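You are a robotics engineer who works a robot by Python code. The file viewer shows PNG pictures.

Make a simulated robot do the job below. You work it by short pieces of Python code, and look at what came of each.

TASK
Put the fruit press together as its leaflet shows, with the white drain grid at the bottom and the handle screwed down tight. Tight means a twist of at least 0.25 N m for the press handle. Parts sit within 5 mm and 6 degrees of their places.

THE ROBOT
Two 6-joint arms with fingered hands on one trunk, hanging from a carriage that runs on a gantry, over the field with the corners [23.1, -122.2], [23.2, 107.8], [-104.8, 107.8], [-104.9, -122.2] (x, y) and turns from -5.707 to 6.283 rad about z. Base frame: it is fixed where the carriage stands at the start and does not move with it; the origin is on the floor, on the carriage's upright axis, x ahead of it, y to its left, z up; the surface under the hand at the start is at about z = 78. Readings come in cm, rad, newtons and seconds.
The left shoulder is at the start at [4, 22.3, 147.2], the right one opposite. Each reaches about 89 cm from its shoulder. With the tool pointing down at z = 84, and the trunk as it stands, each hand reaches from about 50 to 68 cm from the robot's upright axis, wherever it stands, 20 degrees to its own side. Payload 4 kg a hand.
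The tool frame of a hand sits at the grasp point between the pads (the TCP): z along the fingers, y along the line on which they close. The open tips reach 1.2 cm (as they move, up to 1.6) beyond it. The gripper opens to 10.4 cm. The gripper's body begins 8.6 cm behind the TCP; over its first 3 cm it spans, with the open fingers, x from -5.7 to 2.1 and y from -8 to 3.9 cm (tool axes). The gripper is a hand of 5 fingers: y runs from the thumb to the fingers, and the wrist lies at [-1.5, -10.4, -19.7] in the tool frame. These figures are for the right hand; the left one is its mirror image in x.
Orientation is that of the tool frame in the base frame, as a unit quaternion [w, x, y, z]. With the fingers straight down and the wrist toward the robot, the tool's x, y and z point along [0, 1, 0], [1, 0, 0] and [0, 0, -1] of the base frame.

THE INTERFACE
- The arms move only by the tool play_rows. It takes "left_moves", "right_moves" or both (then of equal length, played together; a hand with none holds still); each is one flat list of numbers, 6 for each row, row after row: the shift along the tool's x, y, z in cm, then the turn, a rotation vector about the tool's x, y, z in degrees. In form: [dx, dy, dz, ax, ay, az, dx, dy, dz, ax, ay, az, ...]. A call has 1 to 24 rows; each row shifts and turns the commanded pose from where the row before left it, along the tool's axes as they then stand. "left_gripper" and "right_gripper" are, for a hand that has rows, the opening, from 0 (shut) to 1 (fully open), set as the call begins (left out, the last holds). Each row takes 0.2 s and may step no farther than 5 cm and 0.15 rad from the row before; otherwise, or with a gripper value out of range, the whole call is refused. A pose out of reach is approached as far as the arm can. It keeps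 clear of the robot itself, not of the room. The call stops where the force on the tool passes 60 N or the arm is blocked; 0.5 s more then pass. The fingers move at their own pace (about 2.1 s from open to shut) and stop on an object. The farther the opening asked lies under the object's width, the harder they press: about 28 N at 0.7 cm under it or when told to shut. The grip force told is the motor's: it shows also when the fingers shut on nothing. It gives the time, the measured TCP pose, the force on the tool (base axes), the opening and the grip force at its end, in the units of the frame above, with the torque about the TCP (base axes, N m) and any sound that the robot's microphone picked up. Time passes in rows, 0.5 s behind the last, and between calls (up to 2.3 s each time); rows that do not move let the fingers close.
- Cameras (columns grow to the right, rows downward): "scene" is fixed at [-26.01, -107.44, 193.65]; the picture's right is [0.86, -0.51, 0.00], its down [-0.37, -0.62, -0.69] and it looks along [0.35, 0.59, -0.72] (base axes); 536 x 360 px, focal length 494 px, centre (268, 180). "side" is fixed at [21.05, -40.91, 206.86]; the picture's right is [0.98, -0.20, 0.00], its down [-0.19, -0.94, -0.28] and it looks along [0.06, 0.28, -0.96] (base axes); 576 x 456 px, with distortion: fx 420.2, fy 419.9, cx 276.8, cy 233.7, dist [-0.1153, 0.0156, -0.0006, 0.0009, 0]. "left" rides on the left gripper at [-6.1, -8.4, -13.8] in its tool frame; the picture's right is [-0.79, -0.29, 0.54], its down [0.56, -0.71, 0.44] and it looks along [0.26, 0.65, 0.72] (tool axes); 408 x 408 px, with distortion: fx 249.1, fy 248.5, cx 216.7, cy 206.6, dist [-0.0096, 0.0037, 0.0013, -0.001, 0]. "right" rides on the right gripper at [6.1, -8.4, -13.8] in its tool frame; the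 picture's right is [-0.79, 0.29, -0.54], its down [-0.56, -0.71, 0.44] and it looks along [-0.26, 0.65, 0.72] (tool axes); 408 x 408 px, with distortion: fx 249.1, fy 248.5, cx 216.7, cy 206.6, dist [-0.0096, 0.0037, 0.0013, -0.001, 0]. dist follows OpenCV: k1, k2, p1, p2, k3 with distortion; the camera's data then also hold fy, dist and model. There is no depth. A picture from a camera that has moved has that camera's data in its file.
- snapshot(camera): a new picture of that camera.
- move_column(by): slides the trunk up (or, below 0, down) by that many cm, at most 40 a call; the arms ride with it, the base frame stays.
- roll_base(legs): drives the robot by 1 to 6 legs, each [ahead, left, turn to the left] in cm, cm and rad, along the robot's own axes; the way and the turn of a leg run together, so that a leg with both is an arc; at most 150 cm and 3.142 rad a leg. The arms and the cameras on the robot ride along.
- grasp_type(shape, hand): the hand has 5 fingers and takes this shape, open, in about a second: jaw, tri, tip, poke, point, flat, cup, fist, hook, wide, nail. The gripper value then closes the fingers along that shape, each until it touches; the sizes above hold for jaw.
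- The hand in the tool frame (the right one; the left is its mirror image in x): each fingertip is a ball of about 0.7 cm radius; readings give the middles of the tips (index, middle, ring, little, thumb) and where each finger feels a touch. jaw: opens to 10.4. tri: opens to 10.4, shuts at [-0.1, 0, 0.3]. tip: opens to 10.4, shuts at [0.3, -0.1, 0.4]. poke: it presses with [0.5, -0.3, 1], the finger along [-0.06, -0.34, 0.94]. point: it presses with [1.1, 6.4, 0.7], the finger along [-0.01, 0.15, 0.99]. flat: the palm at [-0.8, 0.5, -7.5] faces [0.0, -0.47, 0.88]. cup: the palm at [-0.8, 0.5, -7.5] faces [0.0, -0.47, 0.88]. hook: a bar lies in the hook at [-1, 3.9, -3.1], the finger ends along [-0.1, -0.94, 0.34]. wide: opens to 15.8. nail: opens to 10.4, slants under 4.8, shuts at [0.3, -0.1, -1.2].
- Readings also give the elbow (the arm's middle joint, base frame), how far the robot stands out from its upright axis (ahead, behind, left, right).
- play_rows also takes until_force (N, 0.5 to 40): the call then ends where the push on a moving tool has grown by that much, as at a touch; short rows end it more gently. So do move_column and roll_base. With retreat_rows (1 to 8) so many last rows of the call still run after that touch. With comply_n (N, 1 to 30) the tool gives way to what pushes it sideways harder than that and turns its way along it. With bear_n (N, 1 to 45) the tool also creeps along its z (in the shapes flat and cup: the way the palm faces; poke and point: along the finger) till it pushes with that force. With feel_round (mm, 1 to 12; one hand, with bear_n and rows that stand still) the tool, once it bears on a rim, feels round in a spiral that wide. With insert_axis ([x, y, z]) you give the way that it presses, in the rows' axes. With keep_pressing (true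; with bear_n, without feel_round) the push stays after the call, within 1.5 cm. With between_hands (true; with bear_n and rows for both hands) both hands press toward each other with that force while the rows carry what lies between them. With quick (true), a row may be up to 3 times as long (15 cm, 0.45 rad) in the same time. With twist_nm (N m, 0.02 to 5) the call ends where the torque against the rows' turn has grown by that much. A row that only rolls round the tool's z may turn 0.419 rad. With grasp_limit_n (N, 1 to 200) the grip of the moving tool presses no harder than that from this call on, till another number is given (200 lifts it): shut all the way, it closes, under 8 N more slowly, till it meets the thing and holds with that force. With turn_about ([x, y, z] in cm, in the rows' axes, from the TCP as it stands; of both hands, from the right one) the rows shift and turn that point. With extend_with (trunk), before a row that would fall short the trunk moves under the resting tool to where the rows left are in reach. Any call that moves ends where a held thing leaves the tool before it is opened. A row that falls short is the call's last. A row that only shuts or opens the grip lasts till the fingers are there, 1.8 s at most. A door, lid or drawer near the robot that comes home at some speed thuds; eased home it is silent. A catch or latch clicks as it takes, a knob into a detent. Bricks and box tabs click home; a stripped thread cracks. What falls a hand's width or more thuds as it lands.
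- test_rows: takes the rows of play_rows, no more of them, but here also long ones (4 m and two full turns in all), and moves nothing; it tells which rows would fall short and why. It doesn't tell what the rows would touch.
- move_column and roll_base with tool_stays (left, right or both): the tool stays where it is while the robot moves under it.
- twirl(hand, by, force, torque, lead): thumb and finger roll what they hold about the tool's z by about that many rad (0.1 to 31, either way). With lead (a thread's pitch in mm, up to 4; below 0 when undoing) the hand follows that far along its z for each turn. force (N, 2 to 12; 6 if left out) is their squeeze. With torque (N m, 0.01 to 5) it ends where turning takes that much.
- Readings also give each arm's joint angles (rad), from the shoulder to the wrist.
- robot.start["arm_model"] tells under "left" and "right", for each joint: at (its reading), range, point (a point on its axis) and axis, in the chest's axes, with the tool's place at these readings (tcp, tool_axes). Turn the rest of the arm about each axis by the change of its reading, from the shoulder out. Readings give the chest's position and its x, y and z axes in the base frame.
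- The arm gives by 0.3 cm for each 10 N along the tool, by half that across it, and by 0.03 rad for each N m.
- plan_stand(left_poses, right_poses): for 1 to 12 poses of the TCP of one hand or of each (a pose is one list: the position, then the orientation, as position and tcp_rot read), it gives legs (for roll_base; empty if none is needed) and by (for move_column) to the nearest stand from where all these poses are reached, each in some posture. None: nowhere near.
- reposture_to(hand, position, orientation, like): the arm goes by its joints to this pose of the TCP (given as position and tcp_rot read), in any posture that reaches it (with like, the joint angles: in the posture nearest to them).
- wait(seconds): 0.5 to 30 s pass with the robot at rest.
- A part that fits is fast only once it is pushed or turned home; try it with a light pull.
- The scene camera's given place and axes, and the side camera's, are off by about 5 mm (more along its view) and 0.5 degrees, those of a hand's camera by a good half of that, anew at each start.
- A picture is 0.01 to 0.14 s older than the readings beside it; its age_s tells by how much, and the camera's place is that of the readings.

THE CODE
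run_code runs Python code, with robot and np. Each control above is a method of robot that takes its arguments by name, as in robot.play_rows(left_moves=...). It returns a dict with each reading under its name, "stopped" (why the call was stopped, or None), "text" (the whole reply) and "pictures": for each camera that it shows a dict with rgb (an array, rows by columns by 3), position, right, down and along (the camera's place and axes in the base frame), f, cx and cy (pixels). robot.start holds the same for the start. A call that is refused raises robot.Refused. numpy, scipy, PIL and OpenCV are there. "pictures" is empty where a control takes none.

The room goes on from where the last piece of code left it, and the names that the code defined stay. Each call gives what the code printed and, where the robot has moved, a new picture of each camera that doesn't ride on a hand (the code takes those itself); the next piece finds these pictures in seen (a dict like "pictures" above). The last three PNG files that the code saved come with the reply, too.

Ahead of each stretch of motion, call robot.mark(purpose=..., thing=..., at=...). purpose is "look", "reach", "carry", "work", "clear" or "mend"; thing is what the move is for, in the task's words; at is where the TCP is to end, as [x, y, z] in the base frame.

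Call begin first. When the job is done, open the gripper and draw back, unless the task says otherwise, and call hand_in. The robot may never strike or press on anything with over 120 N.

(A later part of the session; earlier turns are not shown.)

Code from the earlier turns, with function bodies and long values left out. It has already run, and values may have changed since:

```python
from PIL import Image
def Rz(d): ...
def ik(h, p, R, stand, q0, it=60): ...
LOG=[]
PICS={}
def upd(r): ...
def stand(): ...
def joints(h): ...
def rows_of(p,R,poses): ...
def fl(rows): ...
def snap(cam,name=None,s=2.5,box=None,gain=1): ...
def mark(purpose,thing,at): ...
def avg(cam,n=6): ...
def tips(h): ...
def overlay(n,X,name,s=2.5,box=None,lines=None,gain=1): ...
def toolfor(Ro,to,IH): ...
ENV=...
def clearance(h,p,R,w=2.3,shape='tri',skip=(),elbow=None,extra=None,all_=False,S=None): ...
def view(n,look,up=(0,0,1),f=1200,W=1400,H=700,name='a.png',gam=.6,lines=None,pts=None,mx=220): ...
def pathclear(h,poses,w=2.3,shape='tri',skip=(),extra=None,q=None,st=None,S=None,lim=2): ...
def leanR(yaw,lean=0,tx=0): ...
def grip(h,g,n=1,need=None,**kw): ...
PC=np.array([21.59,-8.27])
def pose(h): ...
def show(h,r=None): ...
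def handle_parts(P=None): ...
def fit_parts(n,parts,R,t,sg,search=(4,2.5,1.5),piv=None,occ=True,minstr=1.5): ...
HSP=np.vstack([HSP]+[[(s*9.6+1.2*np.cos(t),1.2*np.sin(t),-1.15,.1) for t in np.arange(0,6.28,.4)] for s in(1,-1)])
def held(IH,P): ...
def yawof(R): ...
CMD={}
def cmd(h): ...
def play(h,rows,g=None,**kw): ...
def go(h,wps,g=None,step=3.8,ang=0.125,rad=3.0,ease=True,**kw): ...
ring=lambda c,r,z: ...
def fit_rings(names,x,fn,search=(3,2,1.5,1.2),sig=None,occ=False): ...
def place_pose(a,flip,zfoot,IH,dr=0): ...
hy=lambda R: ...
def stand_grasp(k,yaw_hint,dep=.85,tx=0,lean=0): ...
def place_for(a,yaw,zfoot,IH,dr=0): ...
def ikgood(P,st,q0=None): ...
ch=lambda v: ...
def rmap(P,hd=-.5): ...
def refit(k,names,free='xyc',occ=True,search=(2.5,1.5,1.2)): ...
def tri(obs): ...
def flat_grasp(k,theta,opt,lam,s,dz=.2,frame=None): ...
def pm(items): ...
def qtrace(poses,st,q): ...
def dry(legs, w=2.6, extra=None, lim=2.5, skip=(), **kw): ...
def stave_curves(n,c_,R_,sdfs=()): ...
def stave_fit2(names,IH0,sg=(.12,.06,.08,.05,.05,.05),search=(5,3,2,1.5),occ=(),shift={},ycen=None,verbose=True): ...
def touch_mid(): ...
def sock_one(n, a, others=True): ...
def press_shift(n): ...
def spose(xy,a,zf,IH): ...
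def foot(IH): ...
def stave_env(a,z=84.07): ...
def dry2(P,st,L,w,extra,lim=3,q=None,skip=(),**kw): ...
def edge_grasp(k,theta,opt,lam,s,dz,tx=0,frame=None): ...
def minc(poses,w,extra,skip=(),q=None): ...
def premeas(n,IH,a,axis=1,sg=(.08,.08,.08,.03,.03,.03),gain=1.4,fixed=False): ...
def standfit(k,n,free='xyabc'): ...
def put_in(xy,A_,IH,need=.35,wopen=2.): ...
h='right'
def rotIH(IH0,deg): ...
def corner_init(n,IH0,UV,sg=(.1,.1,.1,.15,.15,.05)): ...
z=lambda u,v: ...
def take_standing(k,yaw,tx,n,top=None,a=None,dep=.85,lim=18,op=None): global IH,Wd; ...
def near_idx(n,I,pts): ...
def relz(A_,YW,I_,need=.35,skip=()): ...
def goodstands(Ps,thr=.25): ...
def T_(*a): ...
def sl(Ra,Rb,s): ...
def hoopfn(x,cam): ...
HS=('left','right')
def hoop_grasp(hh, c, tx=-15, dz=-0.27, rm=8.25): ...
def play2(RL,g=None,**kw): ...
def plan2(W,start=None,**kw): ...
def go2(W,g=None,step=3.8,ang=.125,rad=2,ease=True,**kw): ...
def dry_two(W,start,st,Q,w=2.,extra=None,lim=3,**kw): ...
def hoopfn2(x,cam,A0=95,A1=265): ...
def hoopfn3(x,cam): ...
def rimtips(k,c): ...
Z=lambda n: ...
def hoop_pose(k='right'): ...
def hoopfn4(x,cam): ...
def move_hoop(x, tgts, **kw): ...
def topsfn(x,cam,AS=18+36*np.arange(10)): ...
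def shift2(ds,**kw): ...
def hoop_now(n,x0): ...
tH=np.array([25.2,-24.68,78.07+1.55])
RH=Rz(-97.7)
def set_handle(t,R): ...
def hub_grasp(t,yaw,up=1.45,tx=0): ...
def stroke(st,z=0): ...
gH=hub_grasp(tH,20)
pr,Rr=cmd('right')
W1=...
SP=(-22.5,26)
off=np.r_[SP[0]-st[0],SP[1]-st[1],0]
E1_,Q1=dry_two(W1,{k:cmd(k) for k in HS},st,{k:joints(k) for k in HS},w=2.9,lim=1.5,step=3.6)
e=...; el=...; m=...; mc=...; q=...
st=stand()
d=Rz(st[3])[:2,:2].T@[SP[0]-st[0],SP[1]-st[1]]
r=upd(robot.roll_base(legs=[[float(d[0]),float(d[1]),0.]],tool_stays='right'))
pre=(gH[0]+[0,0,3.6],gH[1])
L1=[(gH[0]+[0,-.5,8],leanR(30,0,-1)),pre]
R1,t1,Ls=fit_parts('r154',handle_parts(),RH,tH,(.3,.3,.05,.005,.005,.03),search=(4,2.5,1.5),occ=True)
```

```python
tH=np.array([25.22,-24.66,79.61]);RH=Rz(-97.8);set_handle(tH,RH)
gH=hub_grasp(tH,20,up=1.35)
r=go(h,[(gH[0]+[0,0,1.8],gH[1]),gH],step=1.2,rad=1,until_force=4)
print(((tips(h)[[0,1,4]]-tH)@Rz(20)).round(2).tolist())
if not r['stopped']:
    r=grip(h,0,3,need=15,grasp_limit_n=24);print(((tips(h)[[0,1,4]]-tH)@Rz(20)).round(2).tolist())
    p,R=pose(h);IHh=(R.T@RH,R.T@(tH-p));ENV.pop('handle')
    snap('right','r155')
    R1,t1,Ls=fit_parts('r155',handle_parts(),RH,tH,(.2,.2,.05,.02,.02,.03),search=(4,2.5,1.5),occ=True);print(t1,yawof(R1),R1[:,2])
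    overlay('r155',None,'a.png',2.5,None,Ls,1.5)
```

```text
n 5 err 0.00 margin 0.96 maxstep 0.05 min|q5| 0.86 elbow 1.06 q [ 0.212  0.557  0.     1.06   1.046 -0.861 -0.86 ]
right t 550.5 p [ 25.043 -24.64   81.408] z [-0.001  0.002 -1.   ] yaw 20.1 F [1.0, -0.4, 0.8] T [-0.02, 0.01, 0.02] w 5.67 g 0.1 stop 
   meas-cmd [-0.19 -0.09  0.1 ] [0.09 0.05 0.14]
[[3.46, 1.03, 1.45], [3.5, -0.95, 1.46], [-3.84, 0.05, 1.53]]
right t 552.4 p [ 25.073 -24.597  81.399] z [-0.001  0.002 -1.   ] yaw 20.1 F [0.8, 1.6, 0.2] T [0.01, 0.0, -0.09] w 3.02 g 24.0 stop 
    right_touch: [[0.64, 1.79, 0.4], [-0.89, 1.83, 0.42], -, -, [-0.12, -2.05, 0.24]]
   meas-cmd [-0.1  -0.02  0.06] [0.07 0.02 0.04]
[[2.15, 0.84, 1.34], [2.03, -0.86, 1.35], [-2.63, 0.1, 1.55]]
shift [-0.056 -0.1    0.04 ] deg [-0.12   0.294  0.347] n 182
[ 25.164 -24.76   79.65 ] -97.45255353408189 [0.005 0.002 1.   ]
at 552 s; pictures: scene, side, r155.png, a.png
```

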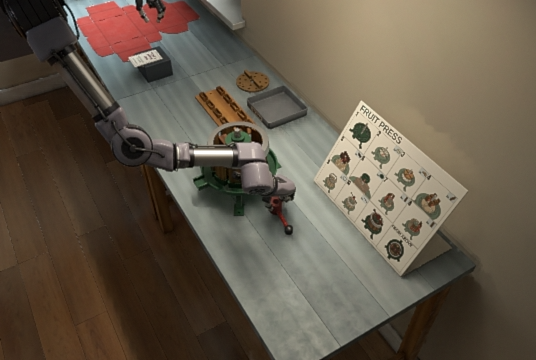

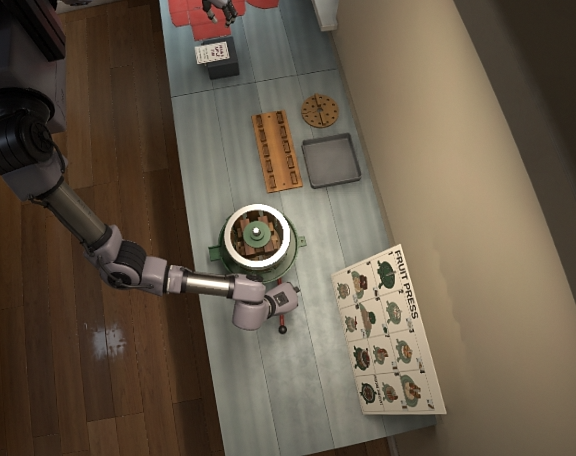

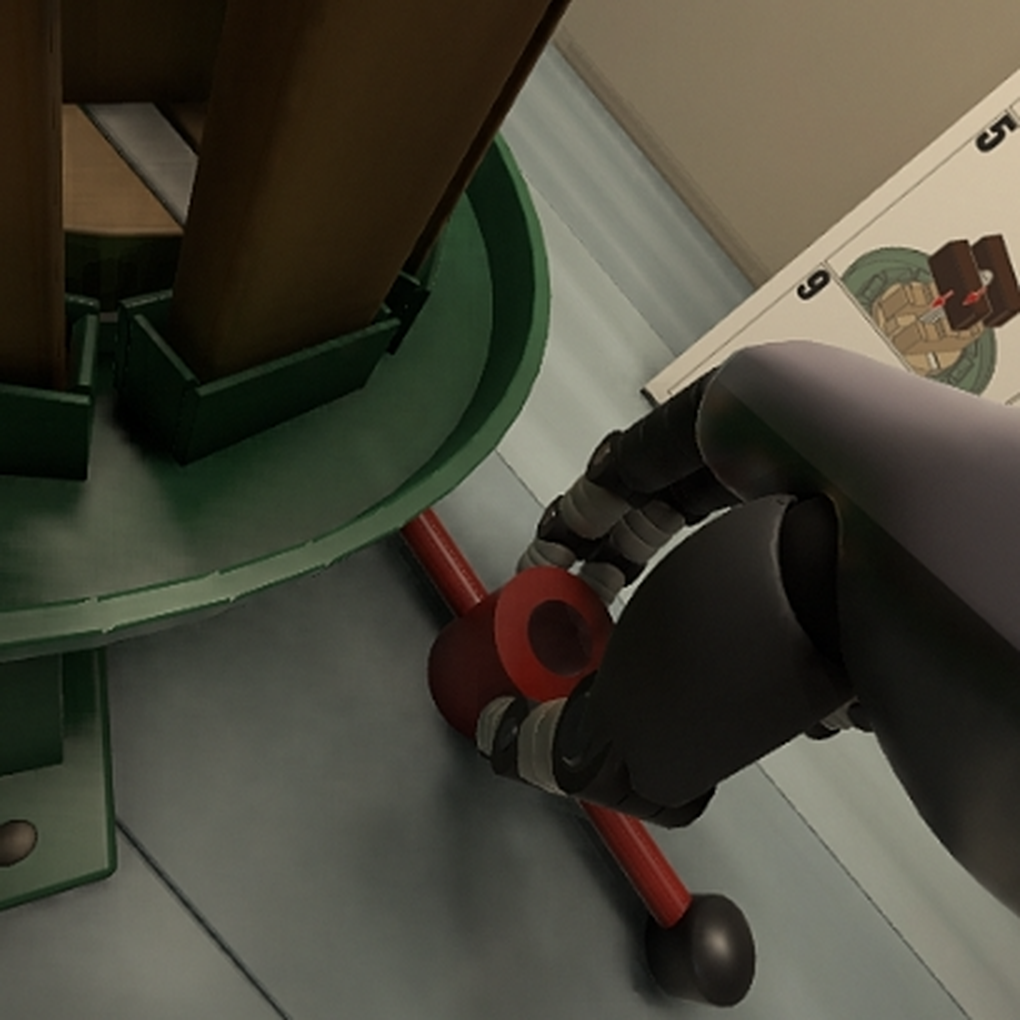

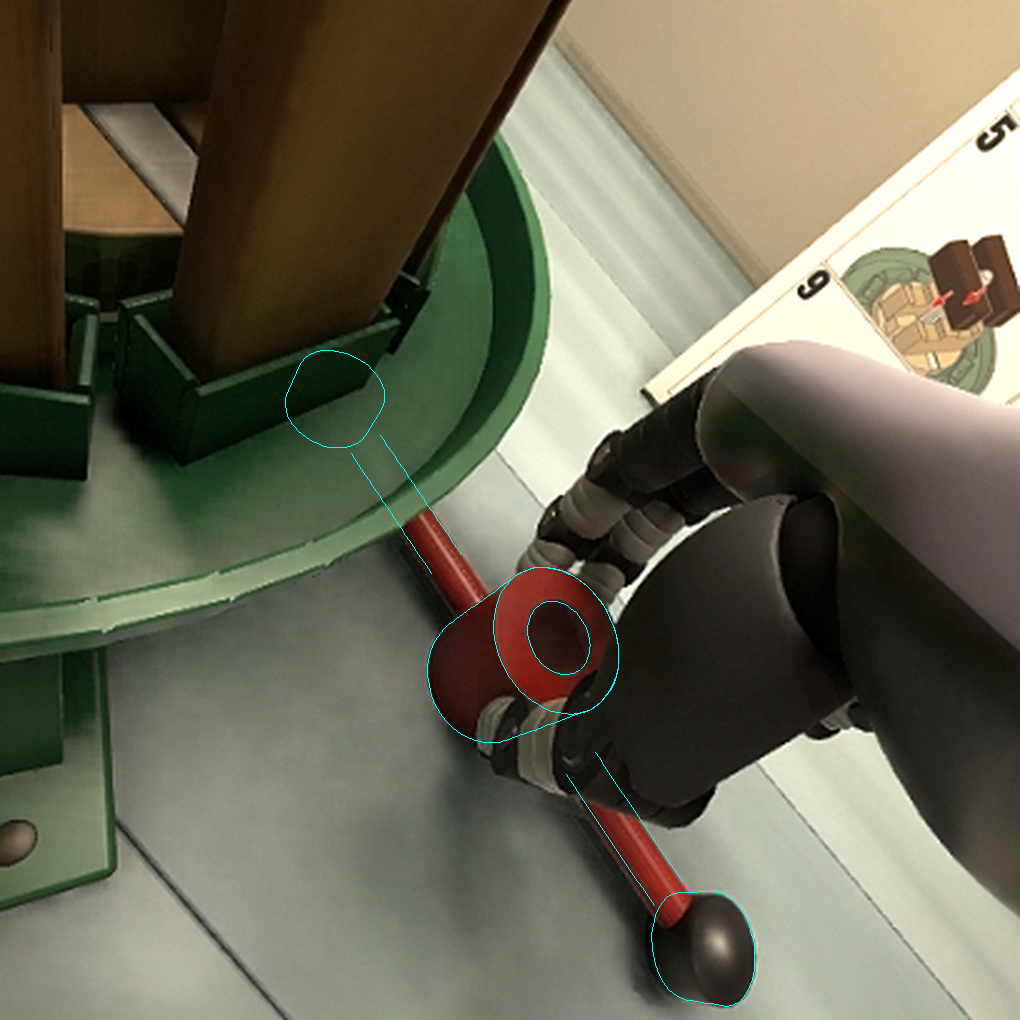

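```python
IHh=(R.T@R1,R.T@(t1-p))
def hpose(t,yaw,I=None):
    # tool pose that puts the handle level with its centre at t and the hand at about this yaw
    I=I or IHh;a=yawof(leanR(yaw)@I[0]);return toolfor(Rz(a),t,I)
p,R=cmd(h);ex=held(IHh,HSP)
d=RH[:,0]
Y0=88
L1=[(p+[0,0,.6]+d*.5,R),(p+[0,0,.7]+d*6.9,R),(p+[0,0,8]+d*7.1,R),hpose(np.r_[23.5,-29,97],45),hpose(np.r_[22.5,-20,102.6],72),hpose(np.r_[PC[0],PC[1]-3,102.6],Y0-3),hpose(np.r_[PC,102.1],Y0)]
dry([L1],w=3.2,extra=ex,lim=2.5,step=.8,rad=1.2)
```

```text
60 rows clear {'table': (0.21, 'sph165', 'row0'), 'tray': (1.04, 'sph83', 'row12'), 'rim': (1.04, 'sph83', 'row12'), 'hoop': (1.02, 'sph253', 'row30'), 's270': (1.65, 'sph253', 'row31'), 's234': (2.31, 'sph254', 'row33'), 'spindle': (1.0, 'sph160', 'row57')}
   e 0.01 margin 0.17 q1 0.57..0.94 q3 0.80..1.81 q5 -1.84..-0.87 dj 0.05
at 552 s; pictures: none, as the robot has not moved
```

```python
L1[3]=hpose(np.r_[23.7,-30.5,97.5],40)
dry([L1],w=3.2,extra=ex,lim=2,step=1.,rad=1.2)
mark('carry','handle',hpose(np.r_[PC,100.6],Y0)[0])
go(h,L1,step=2.8,ang=.11,rad=1.2)
def hm(n,sg=(.1,.1,.1,.04,.04,.04)):
    global IHh
    snap('right',n);p,R=pose(h);Ra,ta,Ls=fit_parts(n,handle_parts(),R@IHh[0],p+R@IHh[1],sg,search=(5,3,2,1.5),occ=False);IHh=(R.T@Ra,R.T@(ta-p))
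    print('hub bottom',ta-1.55*Ra[:,2],'axis',Ra[:,2],'tilt %.1f'%np.degrees(np.arccos(Ra[2,2])),'heading %.1f'%yawof(Ra));return Ra,ta,Ls
Ra,ta,Ls=hm('r156')
overlay('r156',None,'a.png',2.5,None,Ls+[ring(PC,.9,99.1),ring(PC,2,97.25),ring(PC,3.8,95.85)],1.5)
```

```text
49 rows clear {'table': (0.27, 'sph165', 'row0'), 'tray': (1.03, 'sph99', 'row9'), 'rim': (1.03, 'sph99', 'row9'), 'hoop': (1.98, 'sph253', 'row25'), 'spindle': (1.01, 'sph160', 'row46')}
   e 0.01 margin 0.17 q1 0.57..0.96 q3 0.80..1.81 q5 -1.84..-0.87 dj 0.07
n 20 err 0.01 margin 0.17 maxstep 0.16 min|q5| 0.87 elbow 0.80 q [ 0.275  0.623  0.     1.814  1.348 -1.838 -1.141]
right t 556.9 p [ 21.319  -8.385 103.753] z [-0.001  0.001 -1.   ] yaw 87.9 F [-0.2, 0.4, -3.5] T [-0.03, -0.02, 0.01] w 2.89 g 24.7 stop 
    right_touch: [[0.63, 1.79, 0.38], [-0.92, 1.82, 0.49], -, -, [-0.01, -2.05, 0.34]]
   meas-cmd [-0.09 -0.08 -0.1 ] [-0.27 -0.07 -0.06]
shift [ 0.035 -0.01  -0.037] deg [-0.284 -0.813 -0.415] n 255
hub bottom [ 21.565  -8.386 100.417] axis [-0.015  0.01   1.   ] tilt 1.0 heading -30.0
at 557 s; pictures: scene, side, r156.png, a.png
```

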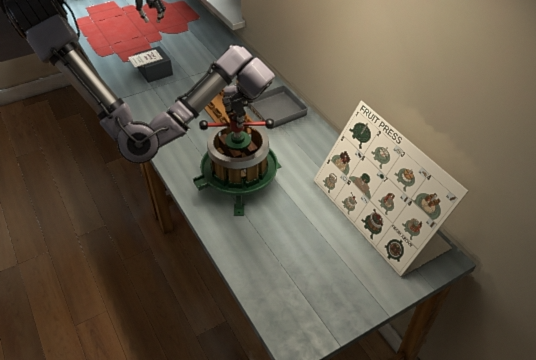

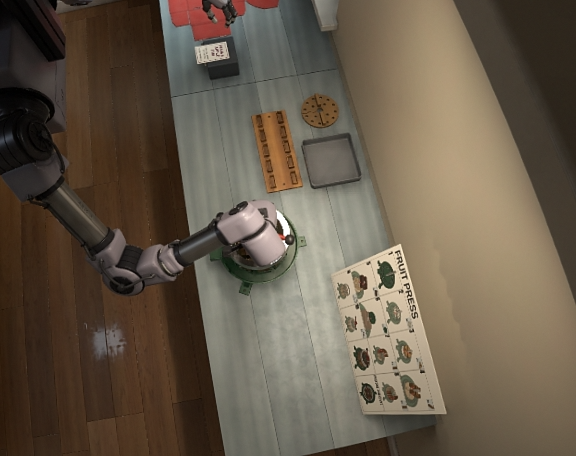

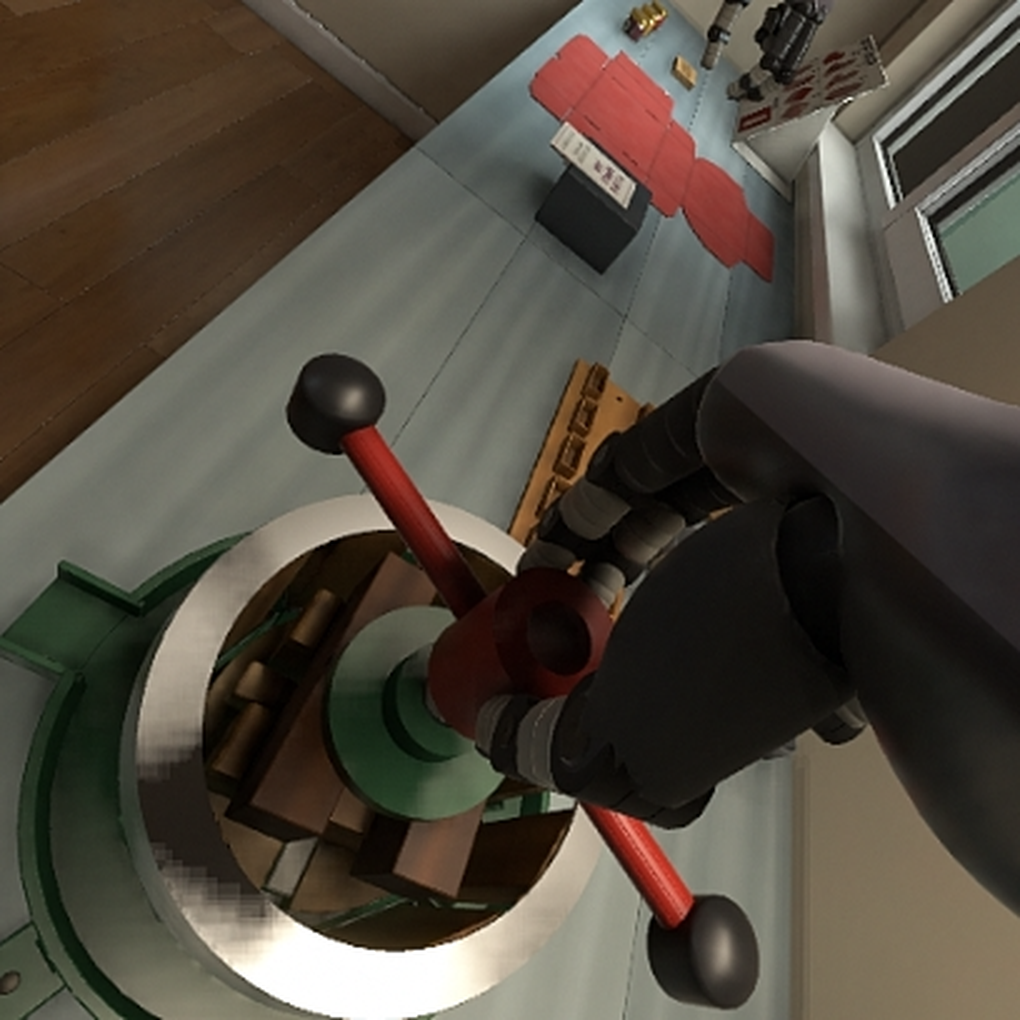

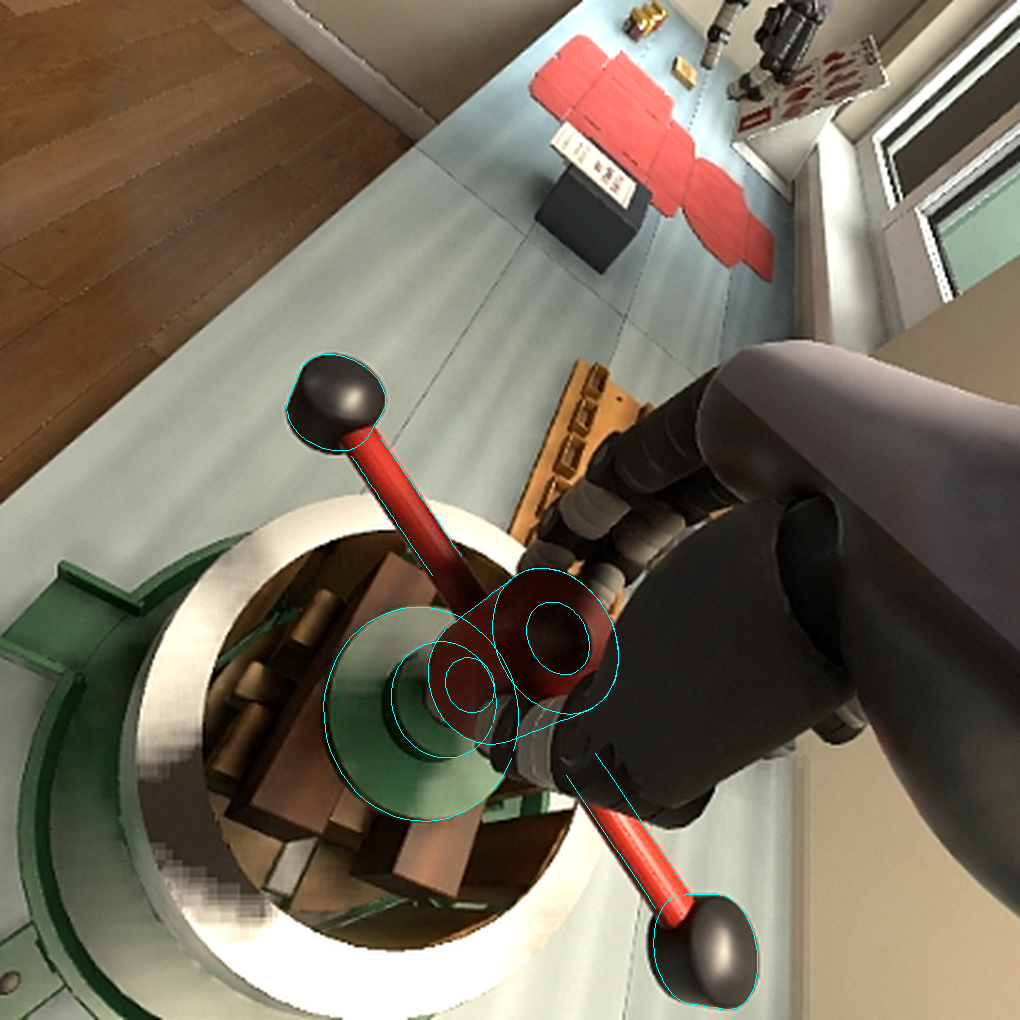

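```python
def full(x,cam):
    A=np.linspace(0,2*np.pi,140,endpoint=False);b=.07 if cam[2]>150 else 0
    f=lambda r:np.c_[x[0]+r*np.cos(A),x[1]+r*np.sin(A),np.full(len(A),x[2])]
    return [f(9.04+b),f(7.35-b)]
a1=fit_rings(['SDh5'],[21.62,-8.25,95.45],full,search=(2.5,1.5),sig=[1,1,.002])
a2=fit_rings(['r156'],[21.62,-8.25,95.45],full,search=(4,2.5,1.5),sig=[1,1,.3])
a3=fit_rings(['r153'],[21.62,-8.25,95.45],full,search=(4,2.5,1.5),sig=[1,1,.3])
tipfn=lambda x,c:[ring(x,x[3],x[2])]
a4=fit_rings(['SDh2','SDh5','r130','r131','r132'],[21.6,-8.27,99.8,.68],tipfn,search=(3,2,1.5),sig=[1,1,.1,.2])
a5=fit_rings(['SDh2','SDh5'],[21.6,-8.27,99.8,.75],tipfn,search=(3,2,1.5),sig=[1,1,.002,.2])
PICS['SCr156']=avg('scene',8)
view('SCr156',np.r_[PC,100],f=9000,W=1000,H=700,name='a.png',lines=Ls+[ring(PC,.68,99.8),ring(PC,.92,99.1)],gam=.8)
```

```text
[21.67 -8.31 95.45] n 283 med 0.11
[21.64 -8.3  95.47] n 207 med 0.14
[21.72 -8.33 95.55] n 267 med 0.13
[21.72 -8.14 99.44  0.72] n 302 med 0.14
[21.67 -8.29 99.8   0.73] n 130 med 0.12
at 557 s; pictures: a.png
```

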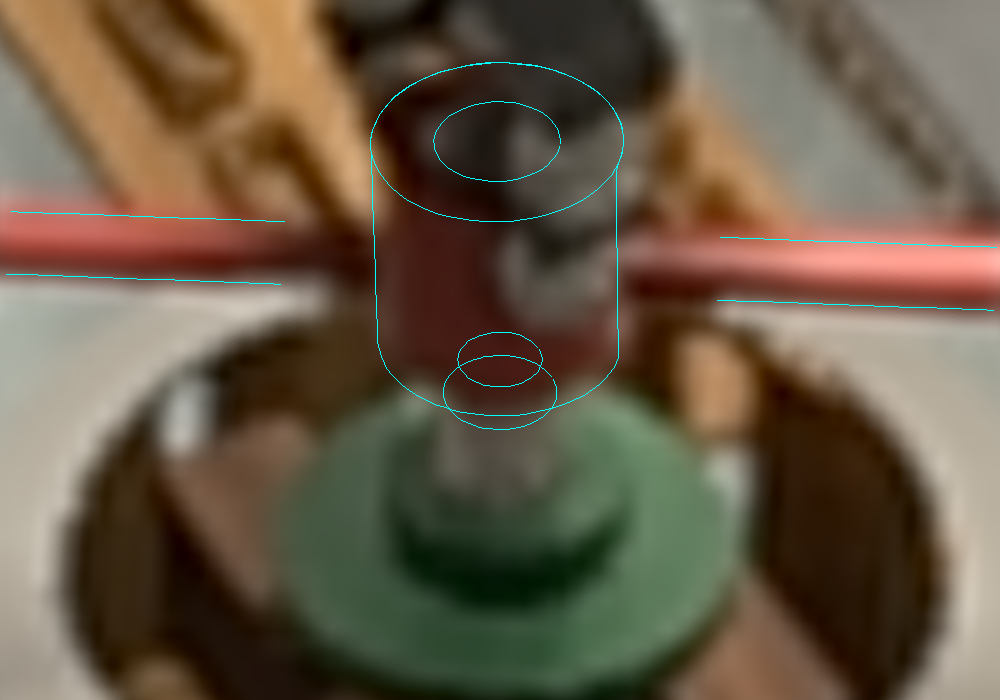

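```python
SPX=np.array([21.64,-8.28])
pc,Rc_=cmd(h);pm_,Rm_=pose(h)
r=go(h,[hpose(np.r_[SPX,99.95+1.55],Y0),hpose(np.r_[SPX,97.7+1.55],Y0)],step=.3,ang=.02,rad=0,ease=False,until_force=6)
print(r['text'][:200])
Ra,ta,Ls=hm('r157');overlay('r157',None,'a.png',2.5,None,Ls,1.5)
```

```text
n 10 err 0.01 margin 0.16 maxstep 0.01 min|q5| 1.83 elbow 1.75 q [ 0.267  0.576  0.     1.746  1.29  -1.833 -1.207]
right t 558.9 p [ 21.494  -8.264 102.457] z [-0.013  0.008 -1.   ] yaw 87.9 F [1.7, 1.1, -5.1] T [-0.05, 0.02, -0.03] w 2.84 g 24.4 stop stopped in row 7 (right hand): the force on the tool changed by as muc
    right_touch: [[0.56, 1.8, 0.39], [-0.84, 1.97, 0.4], -, -, [-0.01, -1.9, 0.27]]
time_s: 558.9
left_position: [23.14, 61.07, 102.11]
left_tcp_rot: [0.031, 0.868, 0.496, 0.016]
left_contact_force: [-0.6, -0.7, 0.1]
left_torque: [-0.01, 0.02, 0.02]
left_width: 2.71
left_gripper_forc
shift [ 0.1    0.041 -0.039] deg [0.012 0.461 1.812] n 249
hub bottom [21.789 -8.2   99.08 ] axis [0.005 0.002 1.   ] tilt 0.3 heading -28.3
at 559 s; pictures: scene, side, r157.png, a.png
```

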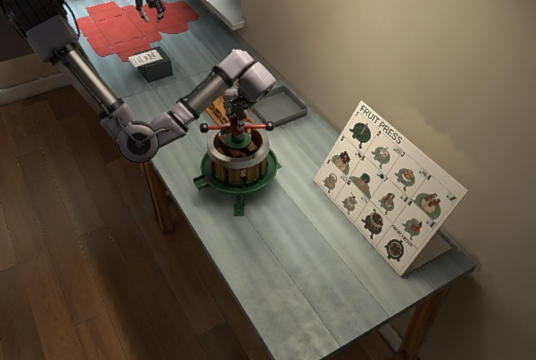

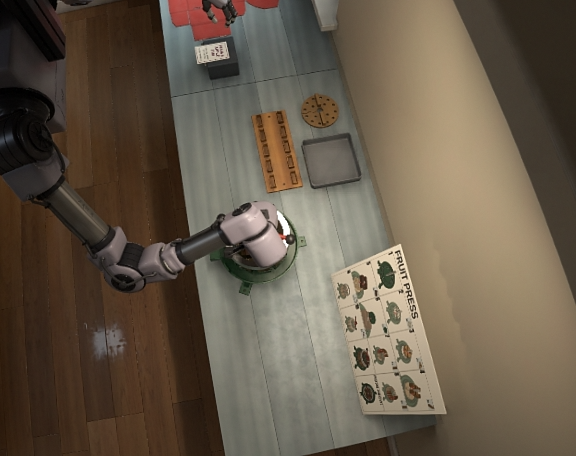

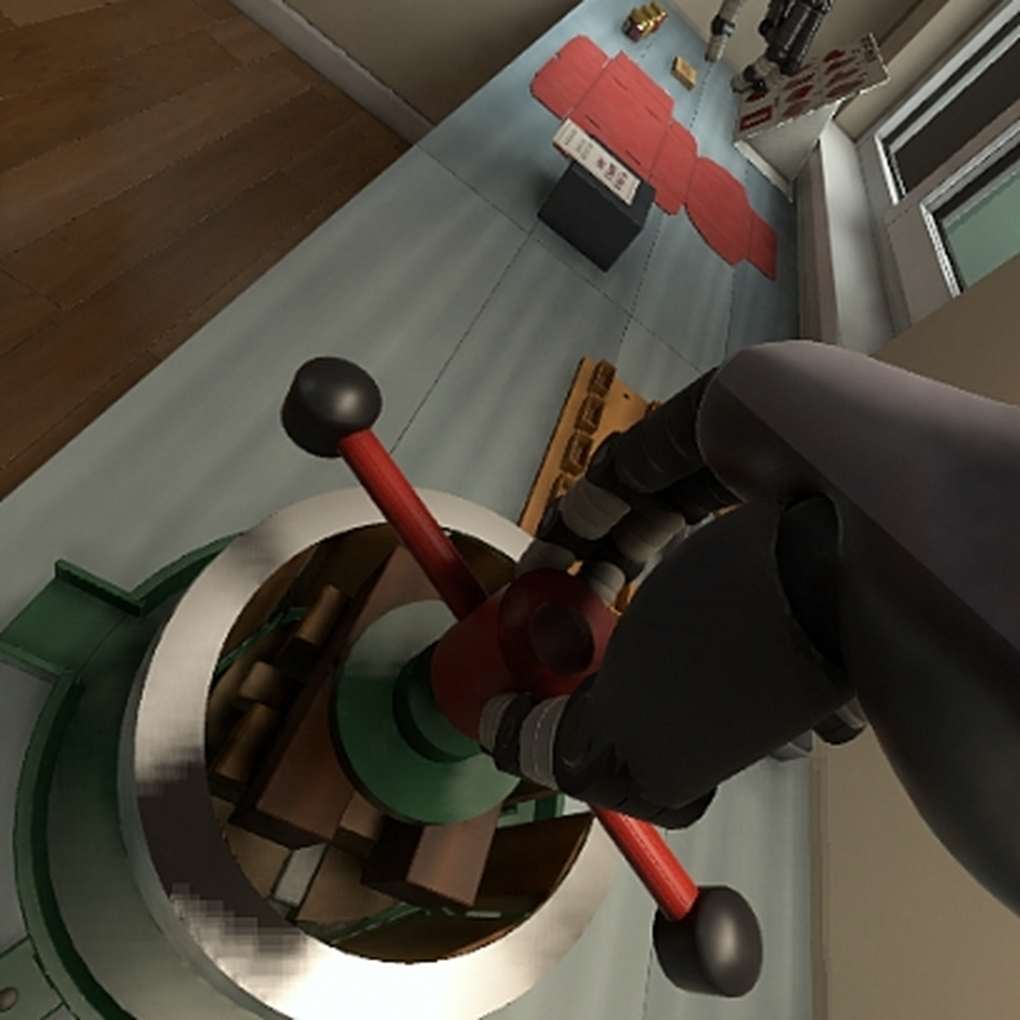

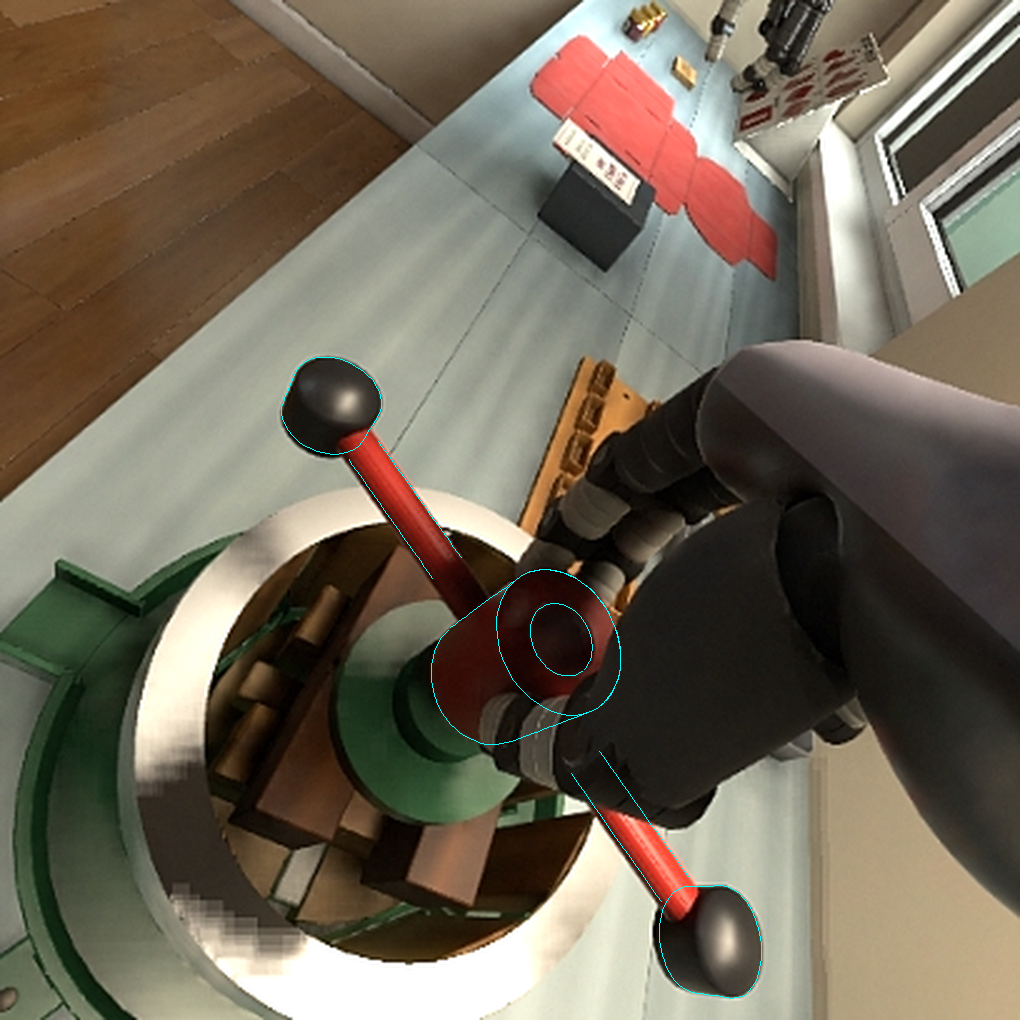

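```python
p,R=cmd(h);ax=p+R@IHh[1]
N_=24;tot=-168.
def turn_poses(p,R,ax,tot,N_,dz,pre=0):
    o=[]
    w=np.ones(N_);w[0]=.6;w[-1]=.5;u=np.cumsum(w)/w.sum()
    for i,s in enumerate(u):
        Q=Rz(tot*s);o.append((ax+Q@(p-ax)+[0,0,dz*s+pre*min(1,(i+1)/2)],Q@R))
    return o
PS=turn_poses(p,R,ax+[.03,.02,0],tot,N_,-.5*168/360,pre=-.2)
qtrace(PS,stand(),joints(h));pathclear(h,PS,w=3.,lim=2)
rows=rows_of(p,R,PS);print(np.abs(rows).max(0),robot.test_rows(right_moves=fl(rows))['text'][:200])
```

```text
e 0.00 margin 0.23 q1 -0.13..0.70 q3 1.80..2.17 q5 -1.78..-1.31 dj 0.13
clear {'spindle': (1.52, 'sph4', 'row23')}
[0.01  0.042 0.111 0.094 0.055 7.272] every row is in reach
right fingertips at the last pose, as now bent (base frame): [[23.1, -10.1, 101.7], [21.4, -10.5, 101.6], [19.2, -8.0, 108.5], [17.6, -8.1, 109.1], [21.6, -5.7, 101.8]]
at 559 s; pictures: scene, side
```

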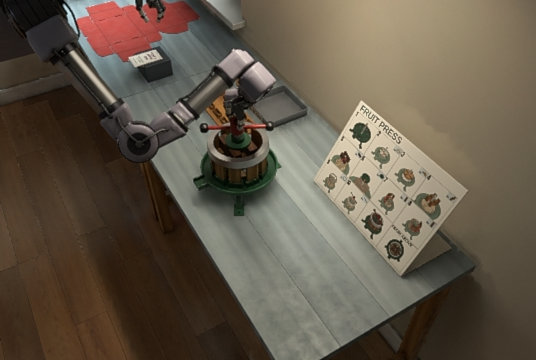

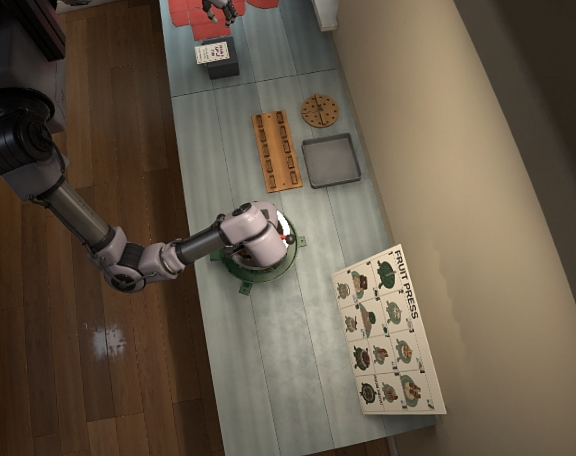

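```python
mark('work','handle',PS[-1][0])
r=play(h,rows,twist_nm=.25)
print(r['stopped'])
Ra,ta,Ls=hm('r158',sg=(.1,.1,.1,.04,.04,.1));overlay('r158',None,'a.png',2.5,None,Ls,1.5)
a2=fit_rings(['r158'],[21.62,-8.25,95.45],full,search=(4,2.5,1.5),sig=[1,1,.3])
PICS['SCr158']=avg('scene',8)
v=[view(n,np.r_[PC,99],f=7000,W=800,H=600,name=None,gam=.8)['img'] for n in('SCr156','SCr158')]
I=Image.new('RGB',(1600,600));I.paste(v[0],(0,0));I.paste(v[1],(800,0));I.save('b.png')
```

```text
right t 564.0 p [ 22.025  -8.132 102.336] z [ 0.011 -0.007 -1.   ] yaw -80.3 F [-2.4, -2.9, -0.6] T [-0.01, 0.02, -0.01] w 2.83 g 24.2 stop 
    right_touch: [[0.55, 1.77, 0.4], [-0.88, 1.78, 0.39], -, -, [-0.09, -1.84, 0.22]]
   meas-cmd [-0.11 -0.11  0.31] [-0.11  0.15 -0.12]
None
shift [-0.056 -0.036 -0.098] deg [ 0.503 -0.716  0.849] n 241
hub bottom [21.704 -8.284 98.863] axis [-0.014 -0.01   1.   ] tilt 1.0 heading 164.4
[21.81 -8.24 95.54] n 194 med 0.22
at 564 s; pictures: scene, side, r158.png, a.png, b.png
```

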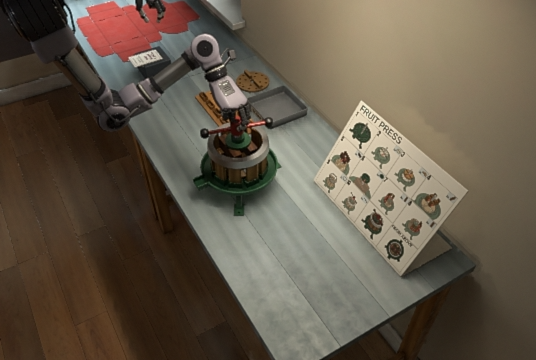

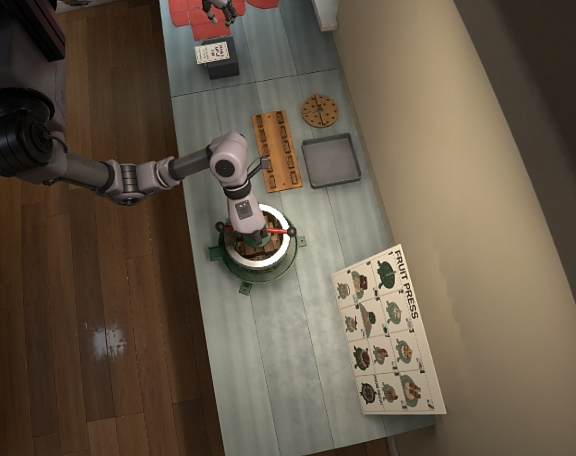

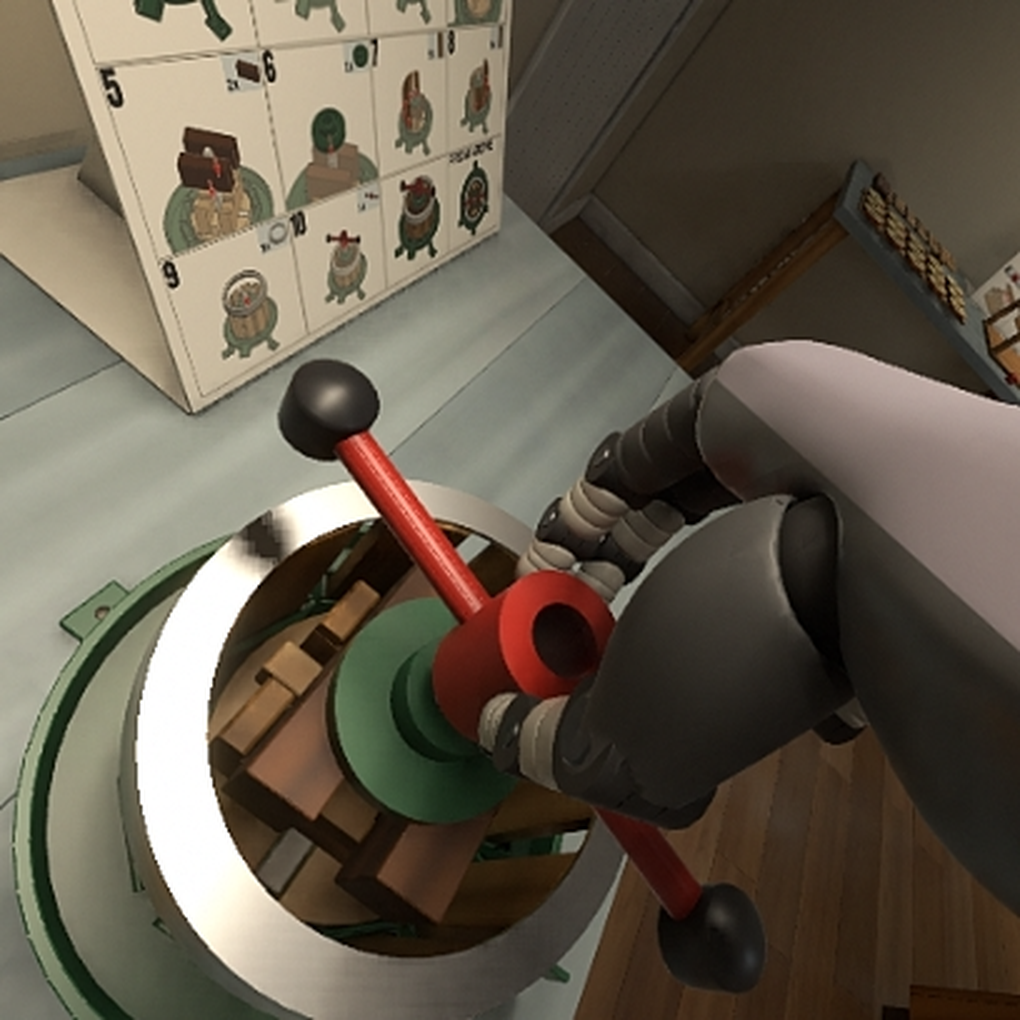

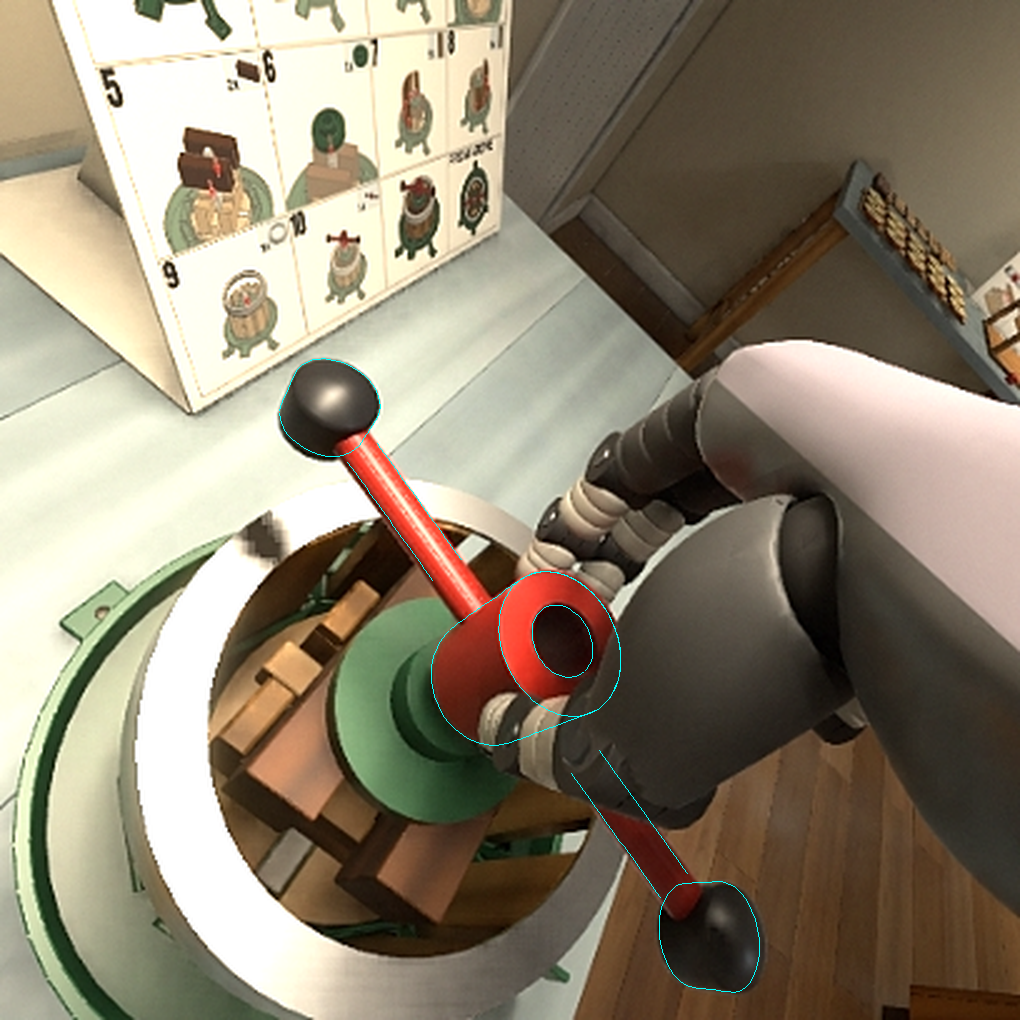

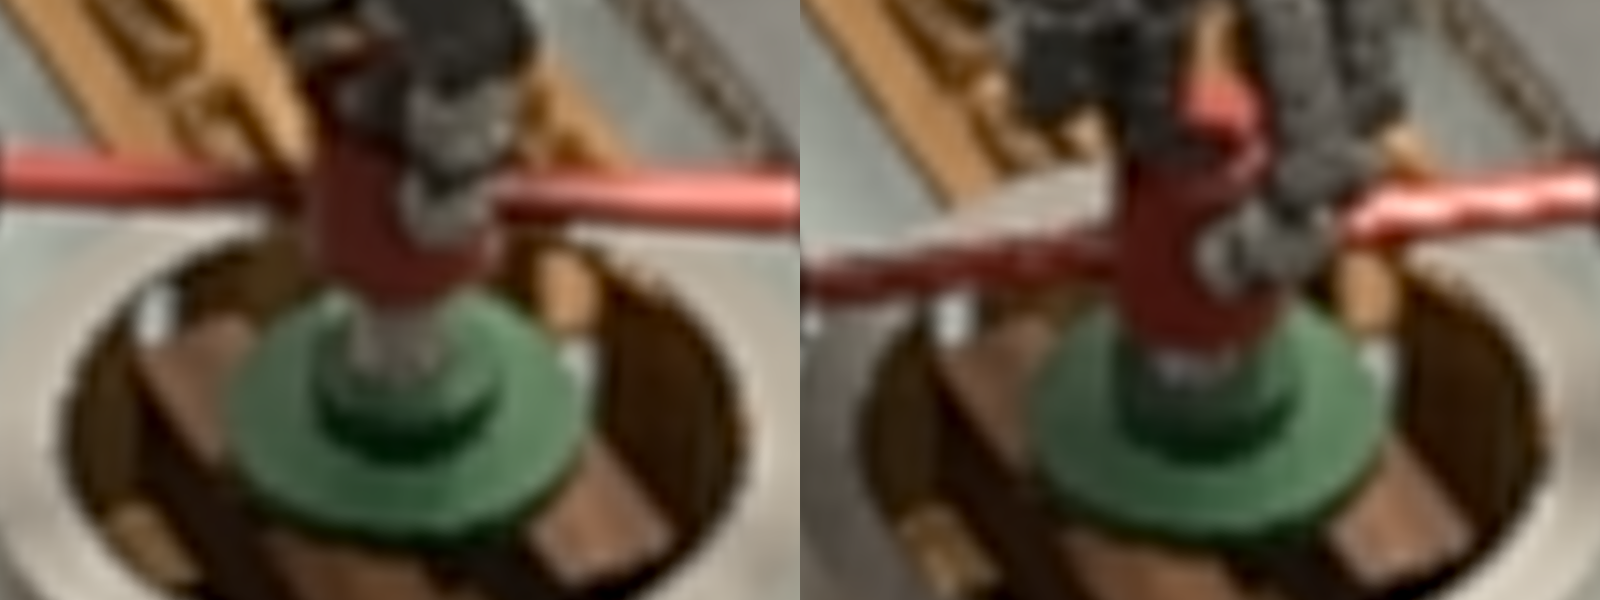

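```python
print(set(l.get('right_shape') for l in LOG))
for l in LOG:
    if l.get('right_shape') in('poke','point'): print(l['right_shape'],l['right_fingertips']);break
AX=np.array([21.66,-8.29]);RC=6.8
PK=np.array([.55,-.05,.3])
def crank_pose(a,z,R,rc=None): return np.r_[AX+(rc or RC)*Rz(a)[:2,0],z]-R@PK,R
for yaw in (-50,-30,-10,10):
    R_=leanR(yaw,0,-18);Ps=[crank_pose(-a,99.5,R_) for a in np.arange(0,361,15)]
    q=ikgood(Ps[0],stand())[1];print(yaw,end=' ')
    if q is not None: qtrace(Ps,stand(),q)
```

```text
{'tip', 'tri', 'flat', 'jaw'}
-50    e 0.69 margin 0.00 q1 -0.40..0.11 q3 1.72..2.10 q5 -1.20..-1.00 dj 0.08
-30    e 0.00 margin 0.08 q1 -0.32..0.32 q3 1.87..2.22 q5 -1.03..-0.90 dj 0.10
-10    e 0.00 margin 0.23 q1 -0.11..0.61 q3 1.95..2.28 q5 -0.97..-0.74 dj 0.12
10    e 0.00 margin 0.22 q1 0.18..0.91 q3 1.95..2.29 q5 -0.98..-0.42 dj 0.13
at 564 s; pictures: none, as the robot has not moved
```

```python
RK=leanR(0,0,-18)
tHn=np.r_[AX,98.86+1.55];set_handle(tHn,Rz(164.4))
p,R=cmd(h)
top=crank_pose(195,105.3,RK)
L1=[(p+[0,0,3.4],R),(np.r_[19,-9,106.2],sl(R,RK,.5)),top]
dry([L1],w=5.2,lim=2)
mark('clear','handle',p+[0,0,3.4])
grip(h,.5,1)
mark('reach','handle',crank_pose(195,100.1,RK)[0])
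go(h,L1,rad=1.5)
r=upd(robot.grasp_type(shape='poke',hand='right'));show(h);print(r['right_fingertips'])
snap('right','r159');snap('left','l10');PICS['SCr159']=avg('scene',6)
view('SCr159',pose(h)[0]+[0,0,2],f=4500,W=900,H=800,name='a.png',gam=.7)
```

```text
14 rows clear {'handle': (0.83, 'sph4', 'row0')}
   e 0.01 margin 0.12 q1 -0.13..0.98 q3 1.84..2.40 q5 -1.82..-0.70 dj 0.20
right t 566.7 p [ 22.025  -8.196 102.368] z [ 0.013 -0.009 -1.   ] yaw -80.6 F [0.1, 0.7, -0.5] T [-0.04, -0.01, 0.01] w 5.19 g 0.0 stop 
   meas-cmd [-0.05 -0.12  0.19] [-0.17 -0.02 -0.38]
n 14 err 0.01 margin 0.12 maxstep 0.21 min|q5| 0.69 elbow 1.84 q [-0.736  0.987  0.     2.336 -0.154 -0.693  1.094]
right t 570.0 p [ 15.176 -10.591 105.437] z [ 0.307  0.009 -0.952] yaw 0.1 F [0.4, 0.7, 0.0] T [0.02, -0.02, -0.01] w 5.23 g 0.0 stop 
   meas-cmd [ 0.13  0.01 -0.16] [0.45 0.1  0.22]
right t 571.6 p [ 15.168 -10.586 105.438] z [ 0.308  0.008 -0.951] yaw 0.0 F [-0.3, 0.6, -0.2] T [0.03, -0.03, -0.03] w 0.0 g 0.0 stop 
[[0.42, -0.37, 0.12], [-0.97, -0.35, -4.55], [-2.65, -0.71, -5.11], [-4.13, -0.88, -5.39], [1.37, -0.04, -3.54]]
at 572 s; pictures: scene, side, r159.png, l10.png, a.png
```

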